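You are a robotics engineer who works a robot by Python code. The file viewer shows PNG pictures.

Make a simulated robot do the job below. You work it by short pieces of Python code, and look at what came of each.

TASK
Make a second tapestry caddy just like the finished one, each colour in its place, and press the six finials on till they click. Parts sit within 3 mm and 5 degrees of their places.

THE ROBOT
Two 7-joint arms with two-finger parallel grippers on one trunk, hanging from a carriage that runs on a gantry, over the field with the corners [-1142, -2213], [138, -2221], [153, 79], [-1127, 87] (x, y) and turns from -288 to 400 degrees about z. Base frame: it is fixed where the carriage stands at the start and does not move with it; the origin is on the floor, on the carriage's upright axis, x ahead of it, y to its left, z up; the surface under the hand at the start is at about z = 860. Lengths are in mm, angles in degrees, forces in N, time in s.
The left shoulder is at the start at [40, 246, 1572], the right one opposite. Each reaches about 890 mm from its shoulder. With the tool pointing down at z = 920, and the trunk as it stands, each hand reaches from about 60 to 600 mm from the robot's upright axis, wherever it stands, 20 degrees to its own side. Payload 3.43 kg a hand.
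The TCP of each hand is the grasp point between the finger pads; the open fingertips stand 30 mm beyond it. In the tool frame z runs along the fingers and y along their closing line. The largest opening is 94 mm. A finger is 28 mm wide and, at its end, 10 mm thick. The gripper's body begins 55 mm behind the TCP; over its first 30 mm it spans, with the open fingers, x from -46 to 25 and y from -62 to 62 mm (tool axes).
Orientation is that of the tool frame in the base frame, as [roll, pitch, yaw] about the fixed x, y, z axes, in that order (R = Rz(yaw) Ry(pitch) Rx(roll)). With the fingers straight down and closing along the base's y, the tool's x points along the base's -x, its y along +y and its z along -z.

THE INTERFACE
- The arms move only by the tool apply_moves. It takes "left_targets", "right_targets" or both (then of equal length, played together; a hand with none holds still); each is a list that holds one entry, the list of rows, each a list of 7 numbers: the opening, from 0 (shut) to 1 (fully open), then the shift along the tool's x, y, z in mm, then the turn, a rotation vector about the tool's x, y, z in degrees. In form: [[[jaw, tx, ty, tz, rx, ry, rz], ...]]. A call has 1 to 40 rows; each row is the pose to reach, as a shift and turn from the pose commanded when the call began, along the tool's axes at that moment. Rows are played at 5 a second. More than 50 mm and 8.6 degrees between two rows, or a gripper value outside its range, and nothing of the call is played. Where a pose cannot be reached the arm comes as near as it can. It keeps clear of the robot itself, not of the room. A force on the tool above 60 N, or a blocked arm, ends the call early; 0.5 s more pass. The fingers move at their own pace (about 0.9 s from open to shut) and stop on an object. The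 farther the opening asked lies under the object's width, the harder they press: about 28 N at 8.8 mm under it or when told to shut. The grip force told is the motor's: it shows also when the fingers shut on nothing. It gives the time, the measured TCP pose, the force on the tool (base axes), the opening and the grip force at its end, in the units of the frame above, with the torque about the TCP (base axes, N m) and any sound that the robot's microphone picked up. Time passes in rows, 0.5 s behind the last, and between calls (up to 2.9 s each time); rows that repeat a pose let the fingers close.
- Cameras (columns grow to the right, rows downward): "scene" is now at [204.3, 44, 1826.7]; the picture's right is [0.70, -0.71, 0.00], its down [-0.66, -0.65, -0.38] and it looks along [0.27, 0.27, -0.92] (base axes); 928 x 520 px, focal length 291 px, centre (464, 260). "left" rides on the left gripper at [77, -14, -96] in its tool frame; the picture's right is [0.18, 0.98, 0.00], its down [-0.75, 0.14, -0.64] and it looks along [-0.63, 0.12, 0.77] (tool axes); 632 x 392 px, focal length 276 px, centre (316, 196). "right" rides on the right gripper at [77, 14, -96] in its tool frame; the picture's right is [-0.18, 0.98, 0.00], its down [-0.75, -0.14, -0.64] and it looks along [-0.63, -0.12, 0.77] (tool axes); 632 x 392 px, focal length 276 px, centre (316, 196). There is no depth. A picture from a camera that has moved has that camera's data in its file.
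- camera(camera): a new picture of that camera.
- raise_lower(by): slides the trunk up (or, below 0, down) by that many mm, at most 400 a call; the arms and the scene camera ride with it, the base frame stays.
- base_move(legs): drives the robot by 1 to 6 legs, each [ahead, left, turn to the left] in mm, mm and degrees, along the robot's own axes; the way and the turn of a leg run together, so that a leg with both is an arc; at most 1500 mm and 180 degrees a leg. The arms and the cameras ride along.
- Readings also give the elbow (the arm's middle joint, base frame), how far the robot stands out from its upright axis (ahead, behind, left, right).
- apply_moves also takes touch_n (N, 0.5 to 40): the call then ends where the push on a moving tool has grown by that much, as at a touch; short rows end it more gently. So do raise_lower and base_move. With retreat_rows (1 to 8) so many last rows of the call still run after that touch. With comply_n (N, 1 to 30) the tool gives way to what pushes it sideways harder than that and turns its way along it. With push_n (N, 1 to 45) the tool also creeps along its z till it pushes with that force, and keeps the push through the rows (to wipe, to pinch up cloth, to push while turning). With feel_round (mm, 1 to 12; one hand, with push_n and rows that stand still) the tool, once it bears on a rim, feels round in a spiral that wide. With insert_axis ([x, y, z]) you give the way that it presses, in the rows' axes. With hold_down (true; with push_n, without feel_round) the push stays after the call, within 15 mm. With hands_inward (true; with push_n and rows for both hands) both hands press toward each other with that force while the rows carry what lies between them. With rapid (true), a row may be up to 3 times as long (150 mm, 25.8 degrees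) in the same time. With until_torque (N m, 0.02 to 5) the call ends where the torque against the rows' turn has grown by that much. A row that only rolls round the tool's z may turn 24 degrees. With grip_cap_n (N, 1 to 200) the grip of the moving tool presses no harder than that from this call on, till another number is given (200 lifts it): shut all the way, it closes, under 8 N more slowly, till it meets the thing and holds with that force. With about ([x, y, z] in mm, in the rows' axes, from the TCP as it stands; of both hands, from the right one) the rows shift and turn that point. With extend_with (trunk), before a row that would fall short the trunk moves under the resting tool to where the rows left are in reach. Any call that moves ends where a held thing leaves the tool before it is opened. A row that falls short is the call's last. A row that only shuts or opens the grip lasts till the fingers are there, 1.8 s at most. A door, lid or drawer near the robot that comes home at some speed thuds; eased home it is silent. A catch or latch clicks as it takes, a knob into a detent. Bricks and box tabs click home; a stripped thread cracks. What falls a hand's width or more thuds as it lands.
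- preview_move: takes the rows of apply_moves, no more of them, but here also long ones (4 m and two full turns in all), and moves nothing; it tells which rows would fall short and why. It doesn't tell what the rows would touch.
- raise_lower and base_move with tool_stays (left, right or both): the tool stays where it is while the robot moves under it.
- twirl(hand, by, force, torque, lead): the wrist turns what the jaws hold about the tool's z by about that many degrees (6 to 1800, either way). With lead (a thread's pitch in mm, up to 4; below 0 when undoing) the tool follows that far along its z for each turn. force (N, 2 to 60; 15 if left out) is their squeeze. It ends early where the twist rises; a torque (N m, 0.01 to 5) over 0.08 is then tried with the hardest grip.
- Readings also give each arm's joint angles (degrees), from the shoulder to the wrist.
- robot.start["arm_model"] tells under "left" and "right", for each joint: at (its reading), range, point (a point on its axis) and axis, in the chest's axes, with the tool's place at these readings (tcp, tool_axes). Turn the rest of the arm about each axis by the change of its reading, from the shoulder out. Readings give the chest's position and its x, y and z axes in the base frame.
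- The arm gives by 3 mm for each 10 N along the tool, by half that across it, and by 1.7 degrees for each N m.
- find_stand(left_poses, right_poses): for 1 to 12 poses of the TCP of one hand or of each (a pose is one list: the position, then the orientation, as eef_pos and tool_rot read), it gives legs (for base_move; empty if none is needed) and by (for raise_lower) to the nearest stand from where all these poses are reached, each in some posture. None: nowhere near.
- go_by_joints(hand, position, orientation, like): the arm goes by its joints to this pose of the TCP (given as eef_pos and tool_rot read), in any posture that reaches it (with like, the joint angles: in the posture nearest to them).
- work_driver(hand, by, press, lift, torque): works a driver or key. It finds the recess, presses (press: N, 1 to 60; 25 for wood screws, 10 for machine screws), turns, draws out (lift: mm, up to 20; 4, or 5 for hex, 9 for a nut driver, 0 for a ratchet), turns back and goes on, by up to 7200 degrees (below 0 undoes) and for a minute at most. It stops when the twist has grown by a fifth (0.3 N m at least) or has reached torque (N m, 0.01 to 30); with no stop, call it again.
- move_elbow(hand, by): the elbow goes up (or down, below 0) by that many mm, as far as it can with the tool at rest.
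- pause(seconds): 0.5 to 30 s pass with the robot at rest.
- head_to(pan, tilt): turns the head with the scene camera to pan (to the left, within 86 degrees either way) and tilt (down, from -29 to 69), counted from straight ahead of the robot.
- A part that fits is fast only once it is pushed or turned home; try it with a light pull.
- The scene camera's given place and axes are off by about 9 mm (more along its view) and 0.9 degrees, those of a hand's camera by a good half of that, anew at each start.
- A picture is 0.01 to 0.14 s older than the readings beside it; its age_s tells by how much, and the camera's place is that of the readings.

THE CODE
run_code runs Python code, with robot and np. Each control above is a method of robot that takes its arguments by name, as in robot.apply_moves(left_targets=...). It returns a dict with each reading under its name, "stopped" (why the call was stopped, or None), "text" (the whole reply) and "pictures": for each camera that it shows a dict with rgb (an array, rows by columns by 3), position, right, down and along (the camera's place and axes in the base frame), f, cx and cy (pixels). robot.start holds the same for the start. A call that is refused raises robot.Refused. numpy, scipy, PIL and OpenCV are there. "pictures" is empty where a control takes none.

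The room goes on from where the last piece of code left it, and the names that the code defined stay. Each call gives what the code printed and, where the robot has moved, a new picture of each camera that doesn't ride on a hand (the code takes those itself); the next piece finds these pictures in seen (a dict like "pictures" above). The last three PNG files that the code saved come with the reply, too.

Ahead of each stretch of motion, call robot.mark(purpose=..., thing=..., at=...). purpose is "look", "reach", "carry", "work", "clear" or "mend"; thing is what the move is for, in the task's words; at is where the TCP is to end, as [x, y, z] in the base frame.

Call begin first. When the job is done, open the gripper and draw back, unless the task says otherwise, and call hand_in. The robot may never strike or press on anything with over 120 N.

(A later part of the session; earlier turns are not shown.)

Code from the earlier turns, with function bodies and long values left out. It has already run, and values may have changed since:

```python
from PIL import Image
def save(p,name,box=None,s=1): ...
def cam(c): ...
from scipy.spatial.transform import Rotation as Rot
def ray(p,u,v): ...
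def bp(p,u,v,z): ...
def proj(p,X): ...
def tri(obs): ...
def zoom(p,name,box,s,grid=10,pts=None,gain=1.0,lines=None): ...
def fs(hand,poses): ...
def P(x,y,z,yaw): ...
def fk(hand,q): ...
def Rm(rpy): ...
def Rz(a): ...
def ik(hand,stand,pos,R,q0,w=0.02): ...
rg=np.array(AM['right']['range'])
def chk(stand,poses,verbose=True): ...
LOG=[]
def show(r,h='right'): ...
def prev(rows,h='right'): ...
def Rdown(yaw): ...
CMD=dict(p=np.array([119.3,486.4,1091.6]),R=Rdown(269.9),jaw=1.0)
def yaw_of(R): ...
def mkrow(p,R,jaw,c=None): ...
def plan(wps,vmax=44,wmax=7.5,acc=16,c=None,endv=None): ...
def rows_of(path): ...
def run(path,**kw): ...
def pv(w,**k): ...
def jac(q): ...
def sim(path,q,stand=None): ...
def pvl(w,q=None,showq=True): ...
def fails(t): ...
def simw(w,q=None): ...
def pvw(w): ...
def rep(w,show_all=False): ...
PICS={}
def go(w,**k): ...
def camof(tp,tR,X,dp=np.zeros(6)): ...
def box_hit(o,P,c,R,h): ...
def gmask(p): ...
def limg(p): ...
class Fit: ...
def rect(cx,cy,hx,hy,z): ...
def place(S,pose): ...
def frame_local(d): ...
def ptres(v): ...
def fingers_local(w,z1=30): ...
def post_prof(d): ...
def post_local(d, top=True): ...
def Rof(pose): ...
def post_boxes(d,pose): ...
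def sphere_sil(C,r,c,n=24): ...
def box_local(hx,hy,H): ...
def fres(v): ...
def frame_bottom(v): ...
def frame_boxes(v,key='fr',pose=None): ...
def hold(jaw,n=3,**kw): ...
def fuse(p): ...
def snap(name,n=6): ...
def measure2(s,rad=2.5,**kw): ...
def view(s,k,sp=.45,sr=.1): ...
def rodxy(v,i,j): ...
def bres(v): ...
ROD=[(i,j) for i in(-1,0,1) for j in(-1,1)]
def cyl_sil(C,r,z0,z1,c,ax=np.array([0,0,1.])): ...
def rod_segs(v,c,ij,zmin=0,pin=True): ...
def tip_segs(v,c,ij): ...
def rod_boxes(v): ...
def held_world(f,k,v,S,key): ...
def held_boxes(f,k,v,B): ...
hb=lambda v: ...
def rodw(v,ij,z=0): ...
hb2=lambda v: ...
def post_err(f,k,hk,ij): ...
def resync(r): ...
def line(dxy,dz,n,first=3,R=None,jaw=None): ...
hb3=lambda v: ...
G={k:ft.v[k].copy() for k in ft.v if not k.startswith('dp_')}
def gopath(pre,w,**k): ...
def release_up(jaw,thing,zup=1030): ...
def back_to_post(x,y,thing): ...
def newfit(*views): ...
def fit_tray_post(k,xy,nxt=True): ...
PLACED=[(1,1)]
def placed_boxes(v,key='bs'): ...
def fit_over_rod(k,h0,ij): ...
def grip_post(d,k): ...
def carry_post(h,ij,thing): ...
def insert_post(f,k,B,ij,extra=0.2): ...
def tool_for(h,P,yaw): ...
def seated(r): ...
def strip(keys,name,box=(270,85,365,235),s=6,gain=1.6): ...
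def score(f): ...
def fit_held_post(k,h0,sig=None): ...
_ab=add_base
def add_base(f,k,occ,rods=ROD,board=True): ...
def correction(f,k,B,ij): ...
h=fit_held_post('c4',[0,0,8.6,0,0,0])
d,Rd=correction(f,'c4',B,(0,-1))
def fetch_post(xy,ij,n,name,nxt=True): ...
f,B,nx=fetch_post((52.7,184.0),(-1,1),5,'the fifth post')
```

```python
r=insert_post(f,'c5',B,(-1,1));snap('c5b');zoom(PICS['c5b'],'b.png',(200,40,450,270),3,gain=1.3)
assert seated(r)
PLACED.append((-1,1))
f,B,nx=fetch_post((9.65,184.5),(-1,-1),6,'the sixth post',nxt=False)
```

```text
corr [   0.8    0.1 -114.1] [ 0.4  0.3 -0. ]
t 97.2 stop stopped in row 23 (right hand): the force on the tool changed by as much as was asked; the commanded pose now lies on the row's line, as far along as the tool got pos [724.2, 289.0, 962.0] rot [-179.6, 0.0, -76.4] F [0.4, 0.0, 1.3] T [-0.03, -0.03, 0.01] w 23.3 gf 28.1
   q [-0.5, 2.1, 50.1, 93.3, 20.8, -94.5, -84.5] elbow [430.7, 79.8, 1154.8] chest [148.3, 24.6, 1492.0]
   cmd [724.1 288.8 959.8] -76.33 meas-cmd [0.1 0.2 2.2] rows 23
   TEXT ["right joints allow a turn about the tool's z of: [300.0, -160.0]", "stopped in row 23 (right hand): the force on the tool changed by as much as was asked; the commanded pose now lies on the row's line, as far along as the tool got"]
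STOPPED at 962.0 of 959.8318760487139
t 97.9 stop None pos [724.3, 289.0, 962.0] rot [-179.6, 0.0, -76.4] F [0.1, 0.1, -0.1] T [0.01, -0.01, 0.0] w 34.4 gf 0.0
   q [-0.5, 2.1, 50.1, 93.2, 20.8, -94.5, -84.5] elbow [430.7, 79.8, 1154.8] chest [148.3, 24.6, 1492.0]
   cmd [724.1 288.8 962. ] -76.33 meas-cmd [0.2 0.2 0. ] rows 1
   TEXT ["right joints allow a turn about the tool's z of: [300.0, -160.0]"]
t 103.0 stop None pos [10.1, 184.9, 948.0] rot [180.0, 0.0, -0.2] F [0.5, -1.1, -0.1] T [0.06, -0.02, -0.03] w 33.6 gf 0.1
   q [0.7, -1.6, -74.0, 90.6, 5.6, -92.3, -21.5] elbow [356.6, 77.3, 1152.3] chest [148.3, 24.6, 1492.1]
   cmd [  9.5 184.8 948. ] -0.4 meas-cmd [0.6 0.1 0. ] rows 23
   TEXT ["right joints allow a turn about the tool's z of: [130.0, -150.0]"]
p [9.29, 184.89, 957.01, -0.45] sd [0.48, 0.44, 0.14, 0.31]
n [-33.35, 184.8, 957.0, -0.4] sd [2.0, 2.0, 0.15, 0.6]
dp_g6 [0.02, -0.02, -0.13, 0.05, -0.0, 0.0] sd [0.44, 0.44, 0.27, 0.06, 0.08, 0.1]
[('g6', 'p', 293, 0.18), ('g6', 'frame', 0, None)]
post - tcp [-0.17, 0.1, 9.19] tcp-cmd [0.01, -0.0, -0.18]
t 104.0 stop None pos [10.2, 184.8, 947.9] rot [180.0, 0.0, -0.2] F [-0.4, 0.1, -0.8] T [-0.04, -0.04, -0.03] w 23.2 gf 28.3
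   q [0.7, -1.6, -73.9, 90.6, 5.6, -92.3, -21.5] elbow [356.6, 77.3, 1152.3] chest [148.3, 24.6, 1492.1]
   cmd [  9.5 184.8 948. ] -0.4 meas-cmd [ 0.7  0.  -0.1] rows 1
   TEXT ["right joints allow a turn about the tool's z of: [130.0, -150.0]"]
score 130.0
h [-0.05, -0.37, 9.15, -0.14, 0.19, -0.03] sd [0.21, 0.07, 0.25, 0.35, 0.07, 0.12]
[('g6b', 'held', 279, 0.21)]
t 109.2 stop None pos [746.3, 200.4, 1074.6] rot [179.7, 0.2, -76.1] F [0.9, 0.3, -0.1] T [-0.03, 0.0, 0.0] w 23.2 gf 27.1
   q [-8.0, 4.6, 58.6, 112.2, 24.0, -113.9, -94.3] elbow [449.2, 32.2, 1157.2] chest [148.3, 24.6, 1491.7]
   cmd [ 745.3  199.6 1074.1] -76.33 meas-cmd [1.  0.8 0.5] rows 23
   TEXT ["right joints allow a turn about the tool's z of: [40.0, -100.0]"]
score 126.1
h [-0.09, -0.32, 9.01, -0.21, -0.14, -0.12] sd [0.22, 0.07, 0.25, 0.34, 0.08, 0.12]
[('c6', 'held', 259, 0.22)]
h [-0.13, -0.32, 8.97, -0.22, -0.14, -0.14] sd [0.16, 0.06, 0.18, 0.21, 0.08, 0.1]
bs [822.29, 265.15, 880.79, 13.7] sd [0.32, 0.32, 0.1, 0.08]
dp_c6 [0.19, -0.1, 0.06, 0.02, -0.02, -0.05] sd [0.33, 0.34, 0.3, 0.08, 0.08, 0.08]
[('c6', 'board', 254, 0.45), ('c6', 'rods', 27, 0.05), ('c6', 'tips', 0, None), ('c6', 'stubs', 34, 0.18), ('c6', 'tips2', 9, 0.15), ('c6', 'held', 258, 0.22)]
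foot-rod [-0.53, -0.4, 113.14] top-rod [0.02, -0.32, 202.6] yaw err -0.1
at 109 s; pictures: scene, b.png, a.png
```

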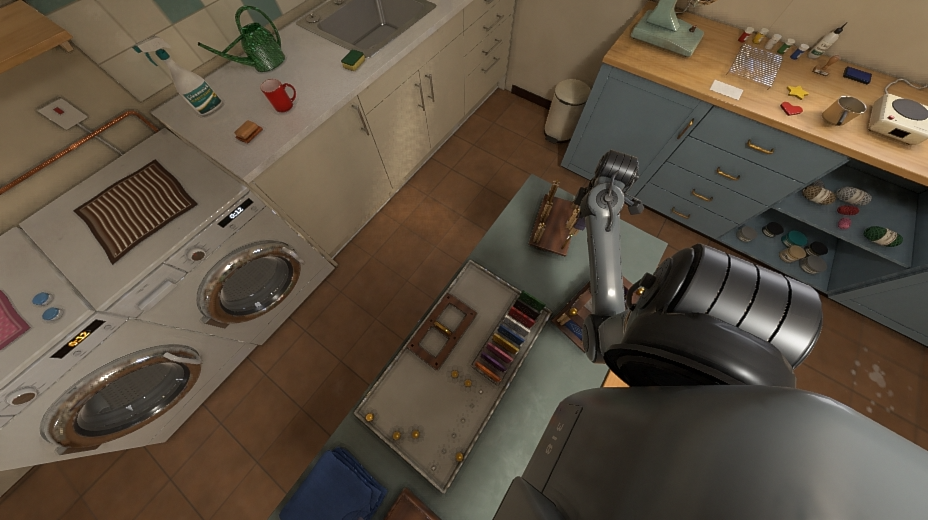

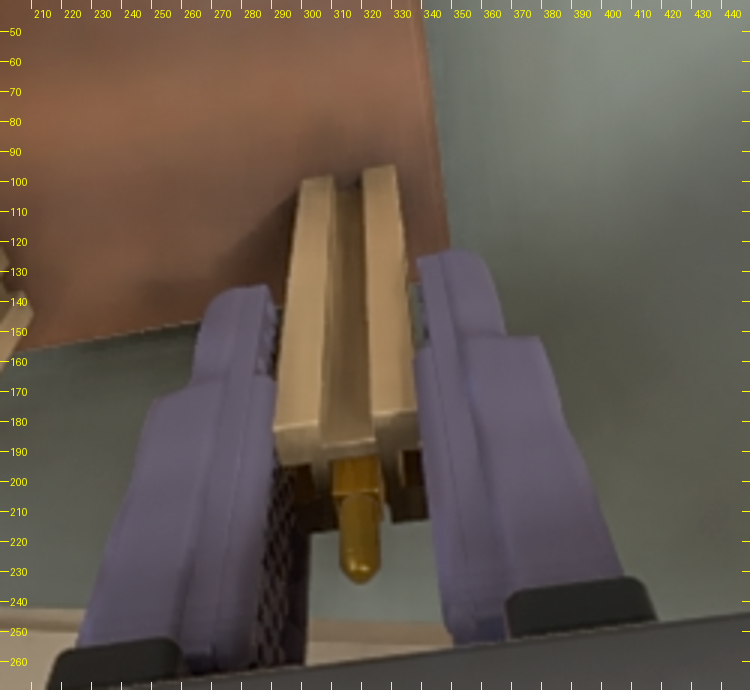

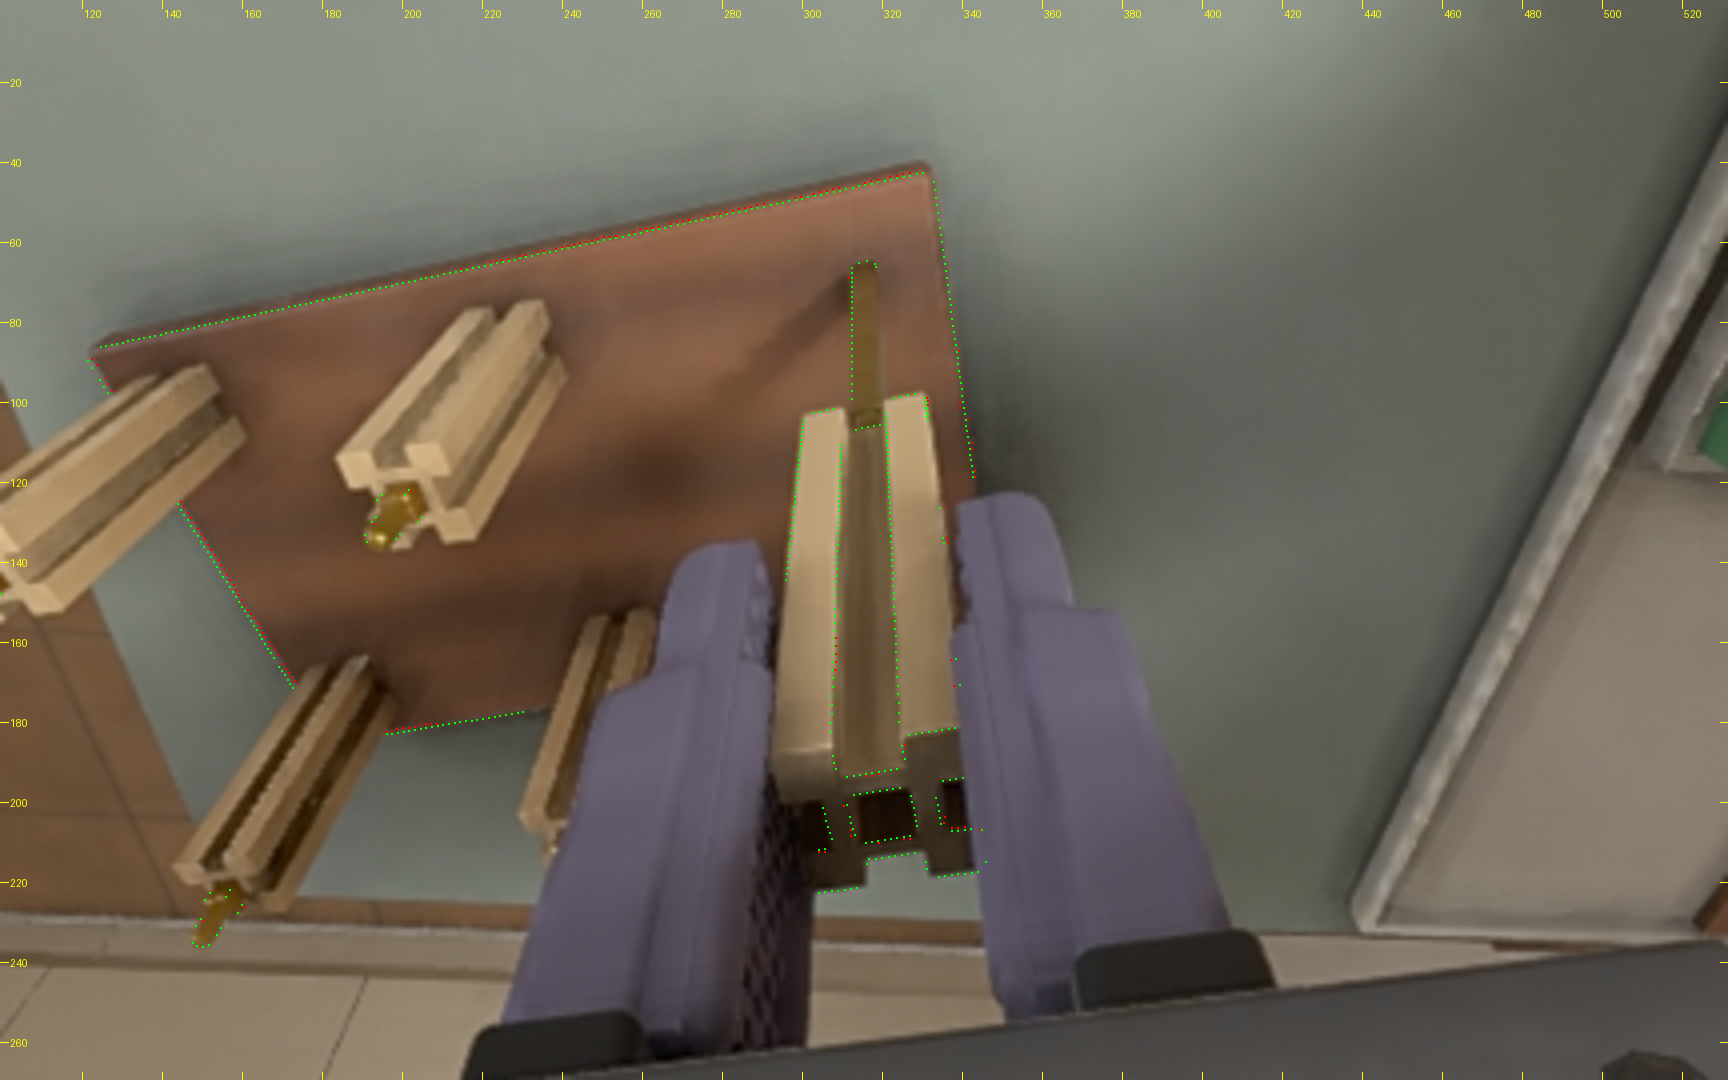

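```python
r=insert_post(f,'c6',B,(-1,-1),extra=-.3);snap('c6b');zoom(PICS['c6b'],'b.png',(0,0,632,270),3,gain=1.3)
assert seated(r)
PLACED.append((-1,-1))
# panels: orange from a2,g0 ; red, black, green from r0
fp=newfit('a2','g0','r0');fp.add('fr',G['fr'],[.1,.1,.1,.03])
for k in('a2','g0'): fp.item(k,lambda v,c:place(frame_local(v['fd']),v['fr']),tag='frame')
fp.add('nd',[2.5,38,88],[1,2,.01])
def panel_local(d,H=None): return box_local(d[0],d[1],d[2] if H is None else H)
def panel_box(d,pose): R=Rof(pose);return [(pose[:3]+R@[0,0,-d[2]/2],R,np.array([d[0],d[1],d[2]/2]))]
cs={k:fp.cam(k) for k in ('a2','g0','r0')}
for a,b in [((190,71.5),(126,98.5)),((350,38),(367.5,47.5)),((352.5,50),(369.5,66)),((195.5,82.5),(136,113))]: print(tri([(cs['a2'],*a),(cs['g0'],*b)]))
for z in (952,956,960):
    print(z,[bp(cs['r0'],u,v,z) for u,v in [(445.5,21),(530.3,4),(441.5,54.5),(521.3,39.7),(439,84),(513.3,70)]])
zoom(PICS['g0'],'a.png',(110,0,390,130),6,gain=1.5)
```

```text
corr [   0.     0.3 -113.1] [ 0.1 -0.3  0. ]
t 114.2 stop None pos [746.6, 200.3, 962.5] rot [-179.8, 0.1, -76.1] F [0.9, 0.4, -0.7] T [-0.02, 0.0, -0.01] w 23.2 gf 27.8
   q [-2.9, -1.2, 62.4, 97.2, 22.5, -95.0, -98.8] elbow [416.8, 63.9, 1149.4] chest [148.3, 24.6, 1491.7]
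   cmd [745.3 199.9 961.3] -76.33 meas-cmd [1.3 0.4 1.2] rows 23
   TEXT ["right joints allow a turn about the tool's z of: [310.0, -150.0]"]
(array([276.7, 236. , 954.3]), [array([-0.8, -1.4]), array([1.4, 2. ])])
(array([274.2, 157.8, 943.3]), [array([ 0.7, -1.6]), array([-1.1,  2.4])])
(array([267.3, 156.8, 938. ]), [array([ 0.6, -0.8]), array([-1. ,  1.2])])
(array([271.4, 236.1, 953.7]), [array([-0.9, -1.5]), array([1.6, 2.1])])
952 [array([450.3, 160.1, 952. ]), array([451.1, 237. , 952. ]), array([480.3, 159.2, 952. ]), array([481.3, 237. , 952. ]), array([510.6, 159.4, 952. ]), array([510.5, 236.6, 952. ])]
956 [array([449.5, 158.6, 956. ]), array([450.3, 234.5, 956. ]), array([479.1, 157.7, 956. ]), array([480.1, 234.5, 956. ]), array([509. , 157.9, 956. ]), array([508.9, 234.1, 956. ])]
960 [array([448.7, 157.1, 960. ]), array([449.5, 232.1, 960. ]), array([477.9, 156.2, 960. ]), array([478.9, 232. , 960. ]), array([507.5, 156.4, 960. ]), array([507.3, 231.6, 960. ])]
at 114 s; pictures: scene, b.png, a.png
```

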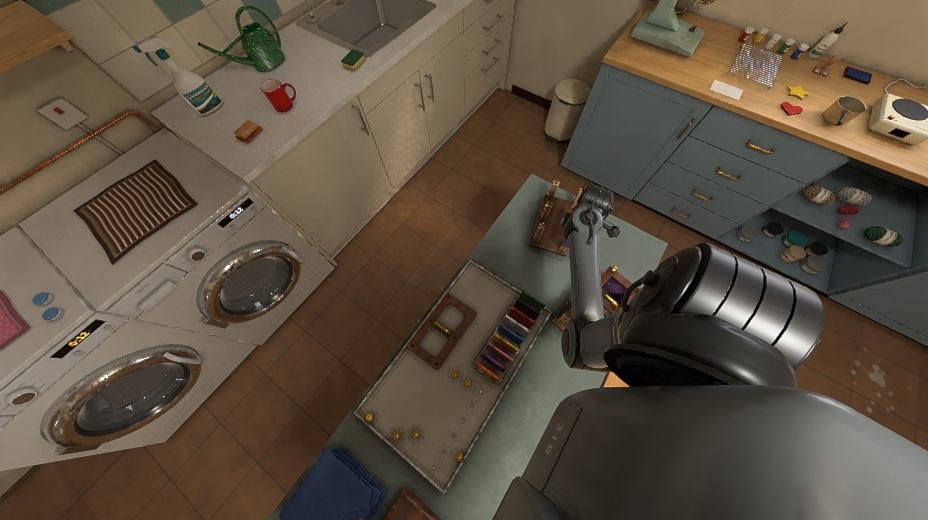

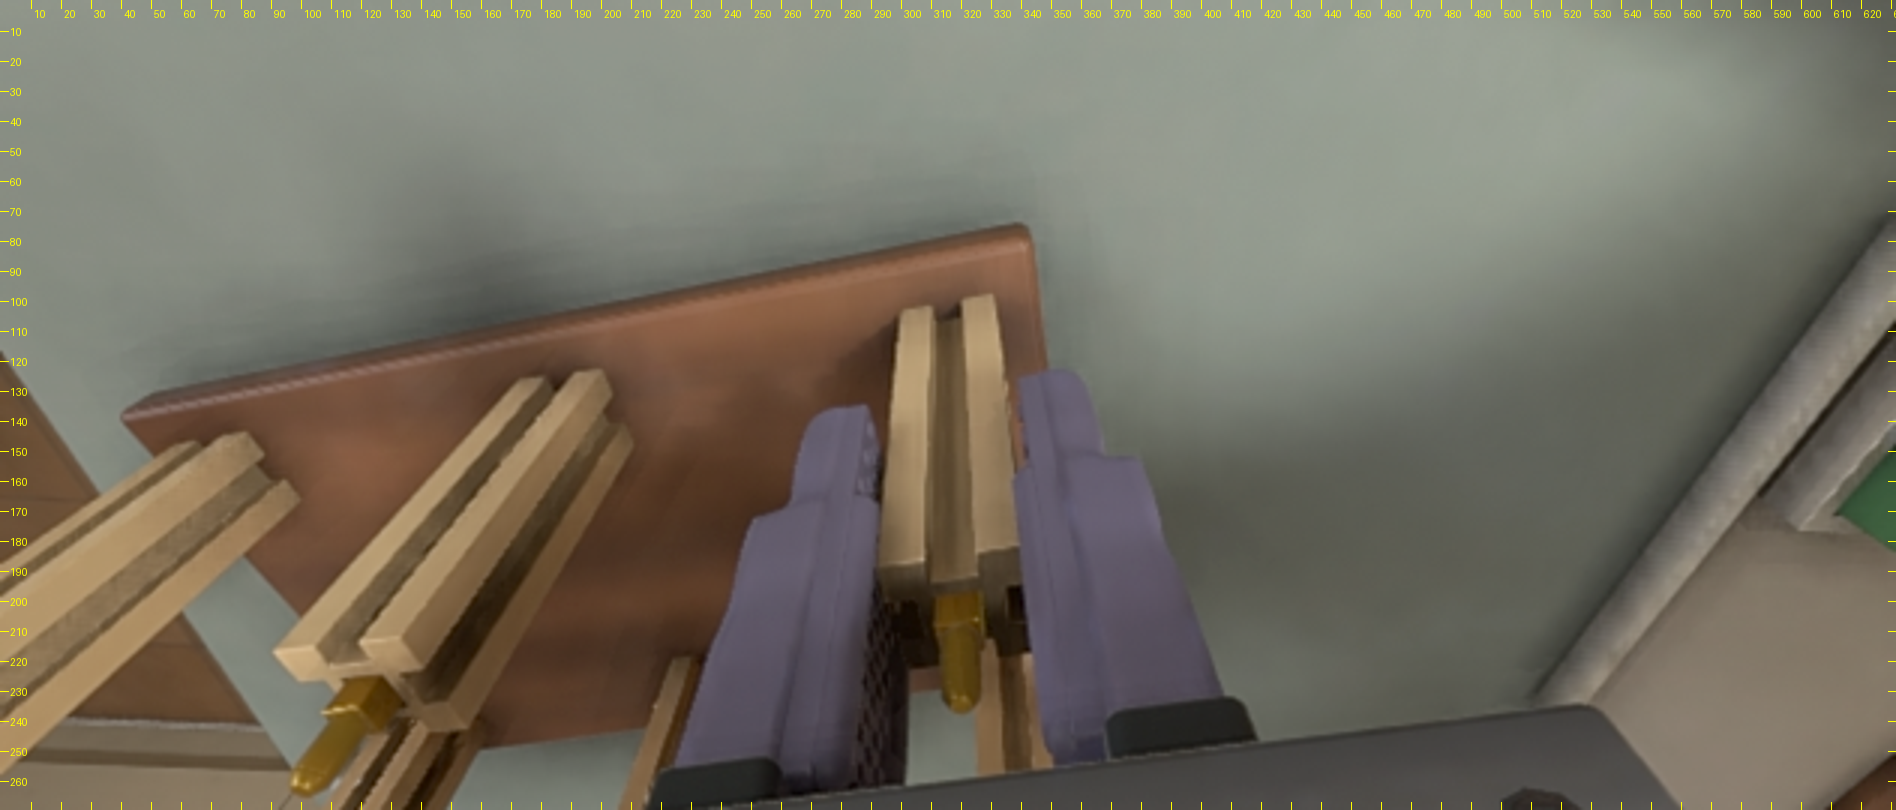

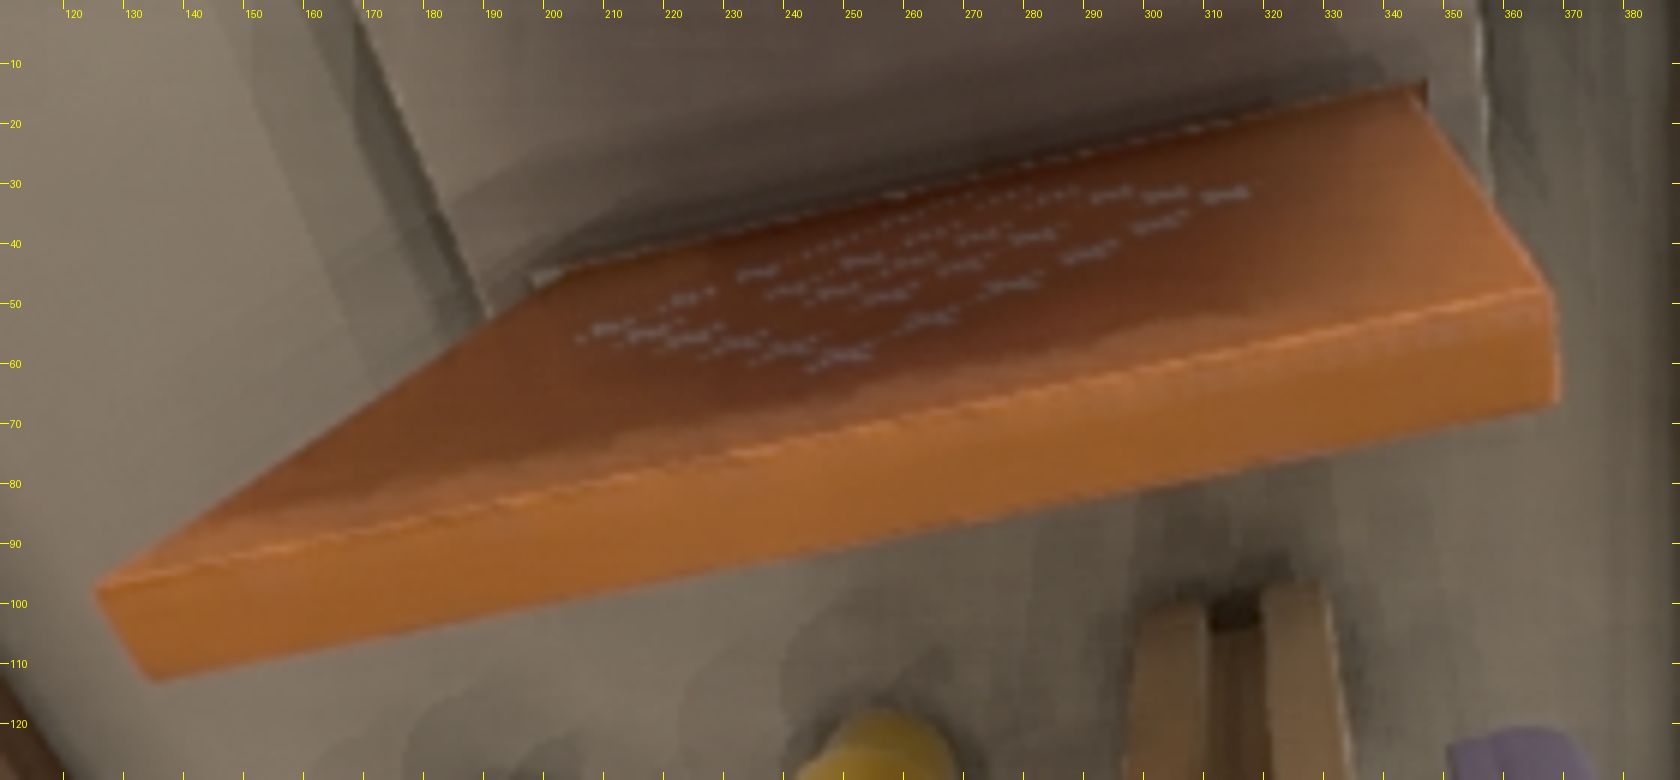

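```python
def rack_segs(d,H=62): 
    return rect(0,0,d[0],d[1],0)+[((sx*d[0],sy*d[1],0),(sx*d[0],sy*d[1],-H)) for sx in(-1,1) for sy in(-1,1)]
fp.add('nz',[956],[4])
COL=['orange','purple','pink','yellow','blue','white','red','black','green']
def npose(v,n): a=v[n];return np.array([a[0],a[1],v['nz'][0],a[2],a[3],a[4]])
init={'orange':274.6,'purple':304.3,'red':452,'black':481.7,'green':511.4}
for n,x in init.items(): fp.add(n,[x,196.3,-.3,0,0],[3,3,1,.1,1])
ocp=lambda v:sum([panel_box(v['nd'],npose(v,n)) for n in init],[])
for k,ns in dict(a2=['orange','purple'],g0=['orange','purple'],r0=['red','black','green']).items():
    for n in ns: fp.item(k,lambda v,c,n=n:place(rack_segs(v['nd']),npose(v,n)),occ=ocp,tag=n)
fp.run((4,3,2,1.5,1.2));fp.report(['nd','nz']+list(init)+['dp_r0'])
fp.draw('g0','a.png',(50,0,390,130),5);fp.draw('r0','b.png',(400,0,540,100),8)
```

```text
nd [2.75, 38.02, 88.0] sd [0.02, 0.2, 0.01]
nz [956.66] sd [0.59]
orange [274.62, 196.65, -0.29, 0.02, 0.55] sd [0.21, 0.21, 0.07, 0.08, 0.12]
purple [304.24, 196.61, -0.33, -0.0, 0.0] sd [0.35, 0.24, 0.54, 0.1, 0.81]
red [452.29, 196.72, -0.04, 0.0, 0.27] sd [0.63, 0.79, 0.24, 0.1, 0.4]
black [482.35, 196.51, -0.37, -0.0, -0.1] sd [0.66, 0.81, 0.23, 0.1, 0.39]
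green [511.99, 196.62, -0.44, -0.0, -0.39] sd [0.71, 0.82, 0.25, 0.1, 0.46]
dp_r0 [-0.03, -0.02, 0.09, 0.01, 0.01, 0.0] sd [0.44, 0.44, 0.44, 0.09, 0.1, 0.1]
[('a2', 'frame', 613, 0.13), ('g0', 'frame', 570, 0.1), ('a2', 'orange', 258, 0.15), ('a2', 'purple', 29, 0.1), ('g0', 'orange', 407, 0.15), ('g0', 'purple', 5, 0.11), ('r0', 'red', 137, 0.11), ('r0', 'black', 147, 0.19), ('r0', 'green', 140, 0.11)]
at 114 s; pictures: a.png, b.png
```

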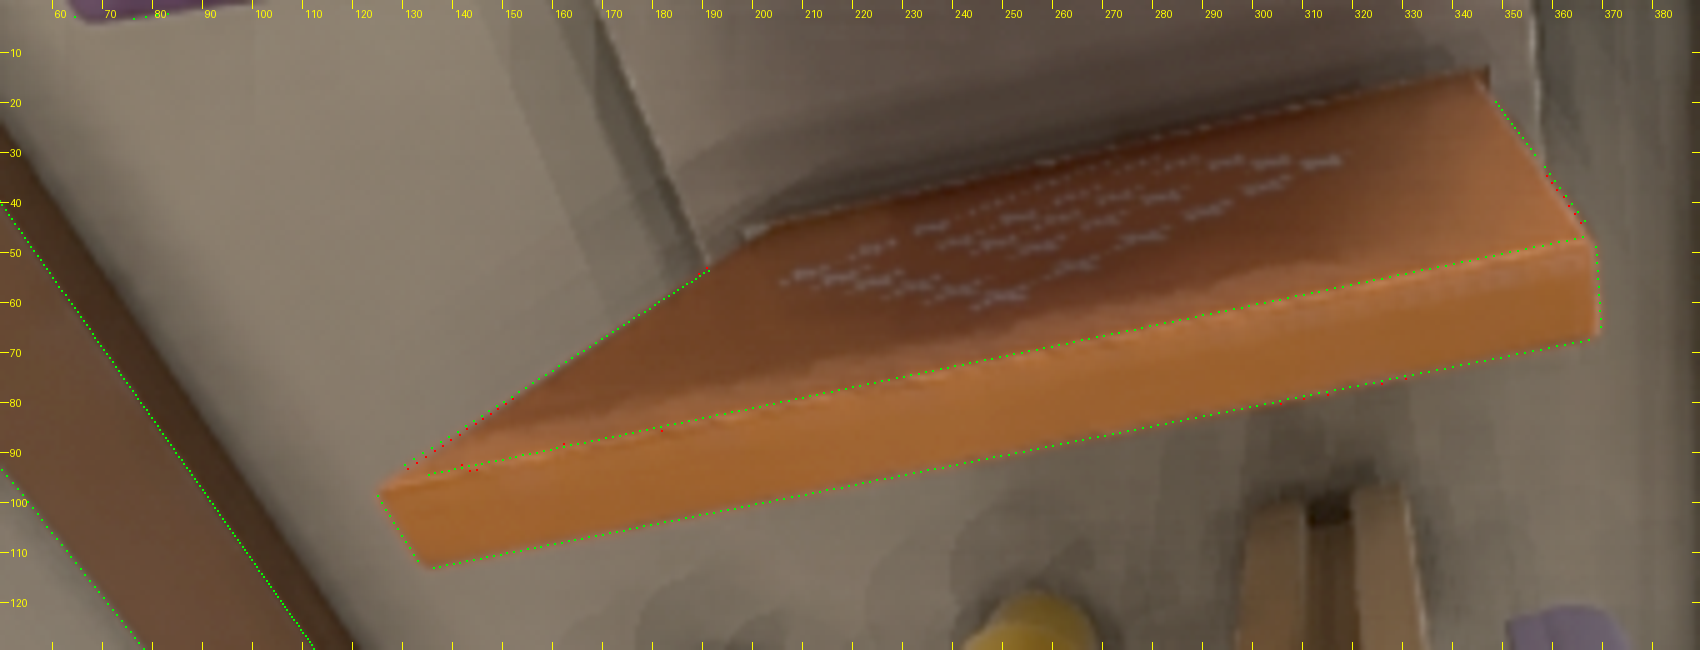

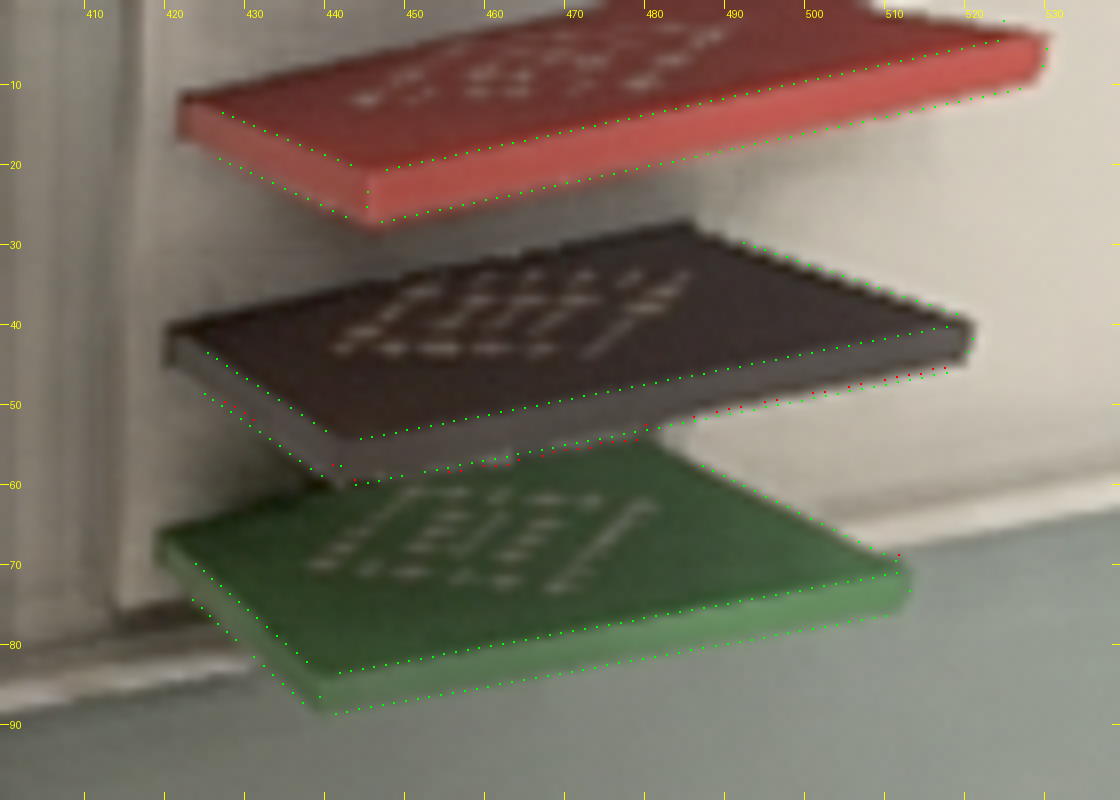

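```python
G['nd']=fp.v['nd'].copy();NZ=956.7
NX={c:274.6+29.67*i for i,c in enumerate(COL)};NY=196.6
SLOT={'purple':((1,-1),(1,1)),'white':((0,-1),(0,1)),'blue':((-1,-1),(-1,1)),
      'red':((1,1),(0,1)),'yellow':((0,1),(-1,1)),'green':((1,-1),(0,-1)),'orange':((0,-1),(-1,-1))}
def slot(v,c):
    a,b=[rodw(v,ij) for ij in SLOT[c]];d=a-b
    return (a+b)/2,np.degrees(np.arctan2(d[1],d[0]))      # tool x points to the first post
def wheel_clear(pw):
    t=np.linspace(0,2*np.pi,60);W=np.r_[np.c_[465+92*np.cos(t),-265+92*np.sin(t),0*t+1122],[[380,-260,1175]]]
    P=np.r_[np.linspace(pw[1],pw[3],8),np.linspace(pw[3],pw[4],6)]
    return np.linalg.norm(P[:,None]-W[None],axis=2).min()
def way_to_panel(c,p0,y0,jaw=.19):
    x=NX[c];w=[(p0+[0,0,35],y0,jaw),((p0[0]-15,p0[1],1036),y0,jaw)]
    if p0[2]>995: w=[((p0[0]-10,p0[1],1036),y0,jaw)]
    w+=[((660,(p0[1]+260)/2,1036),(y0-90.3)/2-8,jaw),(((x+660)/2,250,1025),-88,jaw),((x+8,NY+6,1008),-90.3,jaw),((x,NY,994),-90.3,jaw),((x,NY,969),-90.3,jaw)]
    return w
def way_to_slot(c,tp,tR,p0):
    x=p0[0];y1=yaw_of(tR);zt=1102
    w=[((x,p0[1],1005),-90.3,0),((x,p0[1]+25,1030),-90.3,0),((x+15,290,1050),-86,0),(((x+700)/2+20,300,1080),-80+(y1+80)*.35,0),((690,(300+tp[1])/2,zt),-80+(y1+80)*.75,0),((tp[0]-12,tp[1],zt),y1,0),((tp[0],tp[1],zt-9),tR,0),(tp,tR,0)]
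    return w
def simpath(w,c,q,st):
    pa=plan(w,c=c);o=sim(pa,q,st);Q=np.array([x[0] for x in o])
    cf=((Q[:,5]<-99.5)&(Q[:,6]>-45)&(Q[:,6]<12)).sum()
    print('    rows',len(pa),'err',round(max(x[1] for x in o),1),'min',Q.min(0).round(0),'max',Q.max(0).round(0),'wheel',round(min(wheel_clear(x[2]) for x in o)),'camzone',cf)
    return o[-1][0],dict(p=pa[-1][0],R=pa[-1][1],jaw=0)
st=[148.3,24.6,1532,89.97];q=np.array(LOG[-1]['right_joint angles']);c=dict(p=CMD['p']+[0,0,40],R=CMD['R'],jaw=.36)
for col in ['purple','white','blue','green','red','orange','yellow']:
    print(col,slot(G,col))
    q,c=simpath(way_to_panel(col,c['p'],yaw_of(c['R'])),c,q,st)
    m,yw=slot(G,col);tp=np.r_[m[:2],1075]
    q,c=simpath(way_to_slot(col,tp,Rdown(yw),c['p']),c,q,st)
    q,c=simpath([(tp-[0,0,93],yw,0)],c,q,st)
```

```text
purple (array([909.9, 286.4, 880.8]), np.float64(-76.3334316961635))
    rows 15 err 0.1 min [ -37.   -8.  -39.   99.   23. -101.  -98.] max [ -3.  24.  62. 127.  38. -80.   7.] wheel 138 camzone 0
    rows 20 err 0.1 min [ -33.    8.  -42.   63.   30. -114. -105.] max [ 14.  29.  57. 128.  42. -81.   9.] wheel 149 camzone 4
    rows 5 err 0.1 min [  15.   29.   57.   44.   24.  -95. -105.] max [  20.   30.   63.   62.   30.  -78. -104.] wheel 369 camzone 0
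white (array([822.4, 265.1, 880.8]), np.float64(-76.3334316961635))
    rows 16 err 0.0 min [ -39.  -19.   -4.   47.   25. -103. -105.] max [ 19.  29.  62. 126.  58. -76. -57.] wheel 142 camzone 0
    rows 16 err 0.1 min [ -39.  -15.  -16.   85.   45. -115. -109.] max [  1.  20.  50. 128.  63. -77. -39.] wheel 140 camzone 1
    rows 5 err 0.0 min [   2.   14.   50.   71.   41. -104. -115.] max [  10.   19.   59.   84.   45.  -87. -110.] wheel 291 camzone 0
blue (array([734.9, 243.8, 880.8]), np.float64(-76.3334316961635))
    rows 15 err 0.1 min [ -39.  -15.  -15.   72.   42. -105. -115.] max [ 10.  15.  58. 126.  67. -74. -52.] wheel 137 camzone 0
    rows 15 err 0.0 min [ -39.  -11.  -29.  104.   49. -115. -103.] max [-11.  25.  43. 128.  72. -76. -33.] wheel 141 camzone 1
    rows 5 err 0.1 min [ -10.    2.   43.   89.   48. -109. -114.] max [   0.   10.   52.  103.   50.  -92. -104.] wheel 219 camzone 0
green (array([876.8, 232. , 880.8]), np.float64(13.6665683038365))
    rows 11 err 0.6 min [ -29.  -23.   16.   91.   49. -104. -113.] max [ -1.   6.  51. 121.  64. -81. -79.] wheel 155 camzone 0
    rows 22 err 0.1 min [ -32.  -21.    6.   80.   -4. -112. -172.] max [  8.  20.  71. 125.  59. -83. -60.] wheel 144 camzone 0
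    rows 5 err 0.1 min [   7.   19.   70.   65.   -4. -100. -172.] max [   7.   20.   71.   79.   -3.  -86. -172.] wheel 310 camzone 0
red (array([855.6, 319.5, 880.8]), np.float64(13.6665683038365))
    rows 22 err 0.1 min [ -38.  -21.    7.   67.   -3. -101. -172.] max [  7.  20.  70. 125.  46. -78. -57.] wheel 154 camzone 0
    rows 21 err 0.1 min [ -39.  -18.   -4.   76.   10. -112. -172.] max [ 12.  21.  56. 128.  50. -79. -41.] wheel 139 camzone 0
    rows 5 err 0.1 min [  12.   21.   56.   60.    8.  -99. -172.] max [  14.   21.   58.   75.   10.  -84. -172.] wheel 343 camzone 0
orange (array([789.3, 210.7, 880.8]), np.float64(13.6665683038365))
    rows 24 err 0.1 min [ -32.    2.  -57.   62.    8. -102. -172.] max [ 13.  27.  58. 126.  62. -81.   1.] wheel 141 camzone 0
    rows 21 err 0.1 min [ -24.    3.  -63.  100.   -2. -115. -172.] max [  3.  31.  70. 126.  67. -83.   7.] wheel 162 camzone 4
    rows 5 err 0.1 min [   2.    4.   70.   86.   -2. -104. -172.] max [   2.    5.   70.   99.   -2.  -91. -172.] wheel 269 camzone 0
yellow (array([768. , 298.2, 880.8]), np.float64(13.6665683038365))
    rows 23 err 0.1 min [ -41.   -7.  -21.   88.   -2. -101. -172.] max [  2.  11.  70. 127.  46. -77. -23.] wheel 139 camzone 0
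    rows 21 err 0.1 min [ -41.    3.  -28.   96.   16. -112. -172.] max [  2.  21.  52. 129.  50. -78. -16.] wheel 142 camzone 2
    rows 5 err 0.1 min [   2.    7.   52.   82.   13. -104. -172.] max [   5.    9.   55.   95.   16.  -90. -172.] wheel 282 camzone 0
at 114 s; pictures: none, as the robot has not moved
```

```python
SLOT.update(red=((0,1),(1,1)),yellow=((-1,1),(0,1)),green=((0,-1),(1,-1)),orange=((-1,-1),(0,-1)))
def way_to_slot(c,tp,tR,p0,ymid=None):
    x=p0[0];y1=yaw_of(tR);zt=1101
    ym=ymid if ymid is not None else (-90.3+(y1+90.3)*.15)
    w=[((x,p0[1],1000),-90.3,0),((x,p0[1]+22,1012),-90.3,0),((x+15,285,1025),ym,0),(((x+700)/2+10,305,1062),ym+(y1-ym)*.35,0),((690,(300+tp[1])/2,zt),ym+(y1-ym)*.8,0),((tp[0]-12,tp[1],zt),y1,0),((tp[0],tp[1],zt-9),tR,0),(tp,tR,0)]
    return w
def way_to_panel(c,p0,y0,jaw=.19):
    x=NX[c];w=[(p0+[0,0,35],y0,jaw),((p0[0]-15,p0[1],1036),y0,jaw)]
    if p0[2]>995: w=[((p0[0]-10,p0[1],max(1036,p0[2]+8)),y0,jaw)]
    w+=[((660,(p0[1]+260)/2,1036),y0+(-90.3-y0)*.6,jaw),(((x+660)/2,250,1025),-90.3,jaw),((x+8,NY+6,1008),-90.3,jaw),((x,NY,994),-90.3,jaw),((x,NY,969),-90.3,jaw)]
    return w
for plan_ in ([('purple',40),('green',45),('red',0),('white',30),('blue',0),('orange',0),('yellow',0)],):
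    st=[148.3,24.6,1492,89.97];q=np.array(LOG[-1]['right_joint angles']);c=dict(p=CMD['p'].copy(),R=CMD['R'],jaw=.36)
    for col,up in plan_:
        st[2]+=up;c['p']=c['p']+[0,0,up]
        print(col,st[2])
        q,c=simpath(way_to_panel(col,c['p'],yaw_of(c['R'])),c,q,st)
        m,yw=slot(G,col);tp=np.r_[m[:2],1075]
        q,c=simpath(way_to_slot(col,tp,Rdown(yw),c['p'],-65 if col=='purple' else None),c,q,st)
        q,c=simpath([(tp-[0,0,93],yw,0)],c,q,st)
```

```text
purple 1532
    rows 15 err 0.1 min [ -37.   -8.  -39.   99.   23. -101.  -98.] max [ -3.  24.  62. 127.  38. -80.   7.] wheel 138 camzone 0
    rows 22 err 0.1 min [ -33.    2.  -40.   65.   22. -112.  -98.] max [ 14.  29.  58. 125.  39. -81.   7.] wheel 148 camzone 0
    rows 5 err 0.1 min [ 14.  28.  59.  46.  18. -95. -99.] max [ 18.  29.  63.  63.  22. -79. -98.] wheel 364 camzone 0
green 1577
    rows 14 err 0.1 min [-28. -23.  30.  49.   2. -94. -99.] max [ 17.  28.  62. 115.  44. -76. -44.] wheel 231 camzone 0
    rows 18 err 0.1 min [ -28.  -23.   26.   72.    2. -105.  -44.] max [  8.  20.  64. 116.  29. -77.  -8.] wheel 218 camzone 7
    rows 5 err 0.1 min [  8.  20.  65.  52.  21. -93. -16.] max [ 13.  22.  70.  71.  25. -76. -15.] wheel 337 camzone 0
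red 1577
    rows 19 err 0.0 min [-38. -18.  18.  55.   3. -93. -44.] max [ 12.  21.  70. 119.  25. -73. -16.] wheel 208 camzone 0
    rows 18 err 0.1 min [ -38.  -17.   12.   67.    7. -105.  -32.] max [ 14.  21.  54. 119.  32. -74.  -6.] wheel 196 camzone 6
    rows 5 err 0.0 min [ 14.  21.  54.  46.  22. -91.  -9.] max [ 19.  23.  60.  65.  28. -74.  -8.] wheel 374 camzone 0
white 1607
    rows 18 err 0.1 min [-38. -17.  11.  49.   4. -88. -41.] max [ 19.  22.  59. 114.  26. -67.  -8.] wheel 221 camzone 0
    rows 16 err 0.1 min [-39. -15.   6.  78.  -1. -99. -78.] max [  6.  12.  64. 113.  19. -69. -28.] wheel 215 camzone 0
    rows 5 err 0.2 min [  6.  12.  64.  58.  -1. -91. -78.] max [  7.  16.  64.  77.  -1. -76. -78.] wheel 329 camzone 0
blue 1607
    rows 15 err 0.1 min [-39. -18.   4.  60.  -1. -88. -78.] max [  7.  15.  64. 114.  28. -65. -39.] wheel 225 camzone 0
    rows 15 err 0.1 min [-39. -18.  -3.  96.  16. -99. -87.] max [ -2.  -0.  58. 113.  37. -67. -38.] wheel 217 camzone 0
    rows 5 err 0.1 min [ -1.  -1.  58.  78.  13. -93. -89.] max [  3.  -0.  62.  95.  16. -79. -87.] wheel 288 camzone 0
orange 1607
    rows 16 err 0.1 min [-37. -17. -18.  80.  14. -88. -89.] max [  2.  -0.  62. 112.  59. -59. -39.] wheel 223 camzone 0
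    rows 19 err 0.1 min [ -37.  -17.  -22.   76.   48. -109.  -61.] max [  5.  18.  54. 107.  84. -60. -41.] wheel 231 camzone 3
    rows 5 err 0.1 min [  7.   9.  58.  63.  53. -91. -62.] max [ 20.  13.  81.  75.  80. -67. -55.] wheel 339 camzone 0
yellow 1607
    rows 20 err 0.0 min [-37. -23.   3.  65.  32. -87. -94.] max [ 20.   9.  80. 113.  74. -62. -48.] wheel 257 camzone 0
    rows 17 err 0.1 min [ -38.  -22.   -8.   75.   34. -105.  -53.] max [ 10.  16.  45. 112.  74. -63. -34.] wheel 232 camzone 5
    rows 5 err 0.0 min [ 11.   8.  48.  59.  49. -90. -42.] max [ 21.  12.  68.  74.  69. -68. -37.] wheel 362 camzone 0
at 114 s; pictures: none, as the robot has not moved
```

```python
def manifold(p,yaw,st,q,step=6,n=14):
    pa=[(np.array(p,float),Rdown(yaw),0)]
    q=sim(pa*4,q,st)[-1][0];out=[]
    for sg in(-1,1):
        qq=q.copy();prevn=None;L=[]
        for i in range(n):
            J=jac(qq)[3];nv=np.linalg.svd(J)[2][-1]
            if prevn is None: nv*=sg*np.sign(nv[4])
            elif nv@prevn<0: nv=-nv
            prevn=nv;q2=qq+nv*step*2
            if (q2<rg[:,0]).any() or (q2>rg[:,1]).any(): break
            o=sim(pa,q2,st)[-1];qq=o[0];L.append(o)
        out=L[::-1]+[sim(pa,q,st)[-1]] if sg<0 else out+L
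    for o in out: print('    ',o[0].round(0),'elb',o[2][3].round(0),'wheel',round(wheel_clear(o[2])))
for zc in (1492,1535):
  st=[148.3,24.6,zc,89.97]
  for p,y in [((512,196.6,969),-90),((393,196.6,969),-90)]:
    print(zc,p,y);manifold(p,y,st,[-25,5,10,120,30,-90,-50],n=7)
st=[148.3,24.6,1535,89.97]
print('near side');manifold((789,211,1100),-166,st,[0,10,60,100,20,-105,0])
```

```text
1492 (512, 196.6, 969) -90
     [-31. -22.  30. 125.  13. -88. -50.] elb [ 284.  -79. 1204.] wheel 187
     [-32. -20.  27. 125.  23. -88. -56.] elb [ 293.  -83. 1203.] wheel 178
     [-32. -18.  24. 125.  32. -88. -62.] elb [ 303.  -85. 1200.] wheel 169
     [-32. -15.  21. 124.  42. -89. -68.] elb [ 315.  -86. 1197.] wheel 160
     [-32. -13.  19. 124.  52. -89. -74.] elb [ 328.  -86. 1194.] wheel 152
     [-31. -10.  16. 123.  61. -90. -80.] elb [ 343.  -85. 1190.] wheel 143
     [-31.  -7.  13. 122.  71. -91. -86.] elb [ 361.  -83. 1187.] wheel 135
     [-31.  -3.  10. 121.  80. -93. -91.] elb [ 382.  -81. 1185.] wheel 127
1492 (393, 196.6, 969) -90
     [-45.  -3.   7. 129. -27. -83.  20.] elb [ 383. -152. 1230.] wheel 118
     [-46.  -1.   4. 129. -17. -83.  13.] elb [ 388. -156. 1233.] wheel 118
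     [-46.  -0.   2. 129.  -8. -83.   6.] elb [ 393. -157. 1234.] wheel 118
     [-46.   1.  -1. 129.   2. -83.  -0.] elb [ 398. -158. 1235.] wheel 118
     [-46.   2.  -4. 129.  11. -83.  -7.] elb [ 403. -157. 1234.] wheel 116
     [-45.   3.  -6. 129.  21. -83. -14.] elb [ 408. -154. 1232.] wheel 114
     [-44.   4.  -9. 128.  30. -83. -21.] elb [ 413. -150. 1229.] wheel 112
     [-43.   5. -11. 128.  39. -83. -28.] elb [ 417. -145. 1225.] wheel 109
     [-42.   6. -14. 128.  49. -84. -34.] elb [ 422. -138. 1220.] wheel 107
     [-40.   7. -16. 127.  58. -84. -41.] elb [ 426. -130. 1214.] wheel 105
     [-38.   8. -18. 126.  67. -84. -48.] elb [ 432. -120. 1208.] wheel 103
     [-36.   9. -21. 126.  77. -85. -55.] elb [ 438. -109. 1203.] wheel 104
1535 (512, 196.6, 969) -90
     [-25. -23.  30. 117.  39. -81. -76.] elb [ 276.  -47. 1236.] wheel 227
     [-25. -23.  30. 116.  41. -81. -77.] elb [ 276.  -45. 1235.] wheel 228
1535 (393, 196.6, 969) -90
     [-43.   5.   2. 121. -21. -77.  22.] elb [ 423. -144. 1267.] wheel 150
     [-44.   3.   1. 121. -13. -77.  14.] elb [ 412. -147. 1269.] wheel 151
     [-44.   1.   0. 121.  -4. -77.   5.] elb [ 402. -148. 1270.] wheel 148
     [-44.  -0.  -1. 121.   4. -77.  -3.] elb [ 392. -148. 1270.] wheel 147
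     [-44.  -2.  -2. 121.  12. -77. -12.] elb [ 382. -147. 1269.] wheel 147
     [-43.  -4.  -3. 121.  20. -77. -20.] elb [ 372. -145. 1268.] wheel 148
     [-43.  -6.  -3. 121.  28. -77. -29.] elb [ 360. -141. 1266.] wheel 151
     [-42.  -8.  -4. 120.  36. -76. -38.] elb [ 347. -135. 1263.] wheel 157
     [-40. -11.  -3. 120.  43. -75. -47.] elb [ 331. -128. 1261.] wheel 166
     [-39. -14.  -2. 119.  50. -74. -56.] elb [ 312. -118. 1260.] wheel 179
     [-37. -18.   0. 119.  55. -73. -65.] elb [ 290. -106. 1260.] wheel 198
     [-35. -23.   4. 118.  59. -71. -74.] elb [ 264.  -91. 1262.] wheel 223
near side
     [  21.    7.   92.   98.  -58. -115.   39.] elb [ 465.  180. 1223.] wheel 367
     [  17.    6.   89.   99.  -49. -113.   34.] elb [ 459.  164. 1216.] wheel 349
     [  14.    5.   85.  101.  -39. -111.   29.] elb [ 456.  148. 1211.] wheel 333
     [  11.    5.   81.  101.  -30. -110.   23.] elb [ 454.  132. 1207.] wheel 317
     [   8.    5.   77.  102.  -20. -110.   18.] elb [ 453.  118. 1204.] wheel 302
     [   5.    5.   74.  102.  -11. -109.   12.] elb [ 455.  103. 1202.] wheel 288
     [   3.    6.   70.  103.   -1. -109.    7.] elb [ 459.   90. 1202.] wheel 275
     [   0.    7.   66.  102.    9. -109.    1.] elb [ 464.   77. 1202.] wheel 263
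     [  -2.    8.   63.  102.   18. -110.   -4.] elb [ 472.   65. 1204.] wheel 252
     [  -5.   10.   59.  102.   28. -110.   -9.] elb [ 481.   54. 1206.] wheel 243
     [  -7.   12.   55.  101.   37. -111.  -15.] elb [ 493.   44. 1210.] wheel 235
     [  -9.   15.   52.  100.   47. -113.  -20.] elb [ 505.   34. 1215.] wheel 229
     [ -11.   18.   48.   98.   56. -114.  -25.] elb [ 520.   24. 1221.] wheel 226
at 114 s; pictures: none, as the robot has not moved
```

```python
STAND=[148.3,24.6,1491.9,89.97]
for col in ['green','red','white','blue','yellow','purple','orange']:
    w=way_to_panel(col,CMD['p'],yaw_of(CMD['R']));pa=plan(w);t=prev(rows_of(pa));fl=fails(t);o=sim(pa,LOG[-1]['right_joint angles'])
    print(col,len(pa),fl,'J2min',min(x[0][1] for x in o).round(0),'end',o[-1][0].round(0),t[t.find('('):][:70] if fl else '')
    if fl: print('     first',o[fl[0]-1][0].round(0),o[fl[0]-1][3][3].round(0))
```

```text
green 11 [] J2min -19.0 end [-32. -19.  25. 125.  29. -88. -59.] 
red 13 [] J2min -12.0 end [-41. -12.  10. 128.  26. -85. -41.] 
white 13 [] J2min -6.0 end [-44.  -5.   2. 128.  25. -83. -29.] 
blue 14 [] J2min -6.0 end [-45.   3.  -7. 129.  24. -83. -16.] 
yellow 14 [] J2min -6.0 end [-43.  12. -16. 129.  22. -83.  -2.] 
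purple 16 [] J2min -6.0 end [-34.  24. -33. 127.  17. -86.  23.] 
orange 16 [] J2min -6.0 end [-27.  26. -41. 125.  14. -88.  34.]
at 114 s; pictures: scene
```

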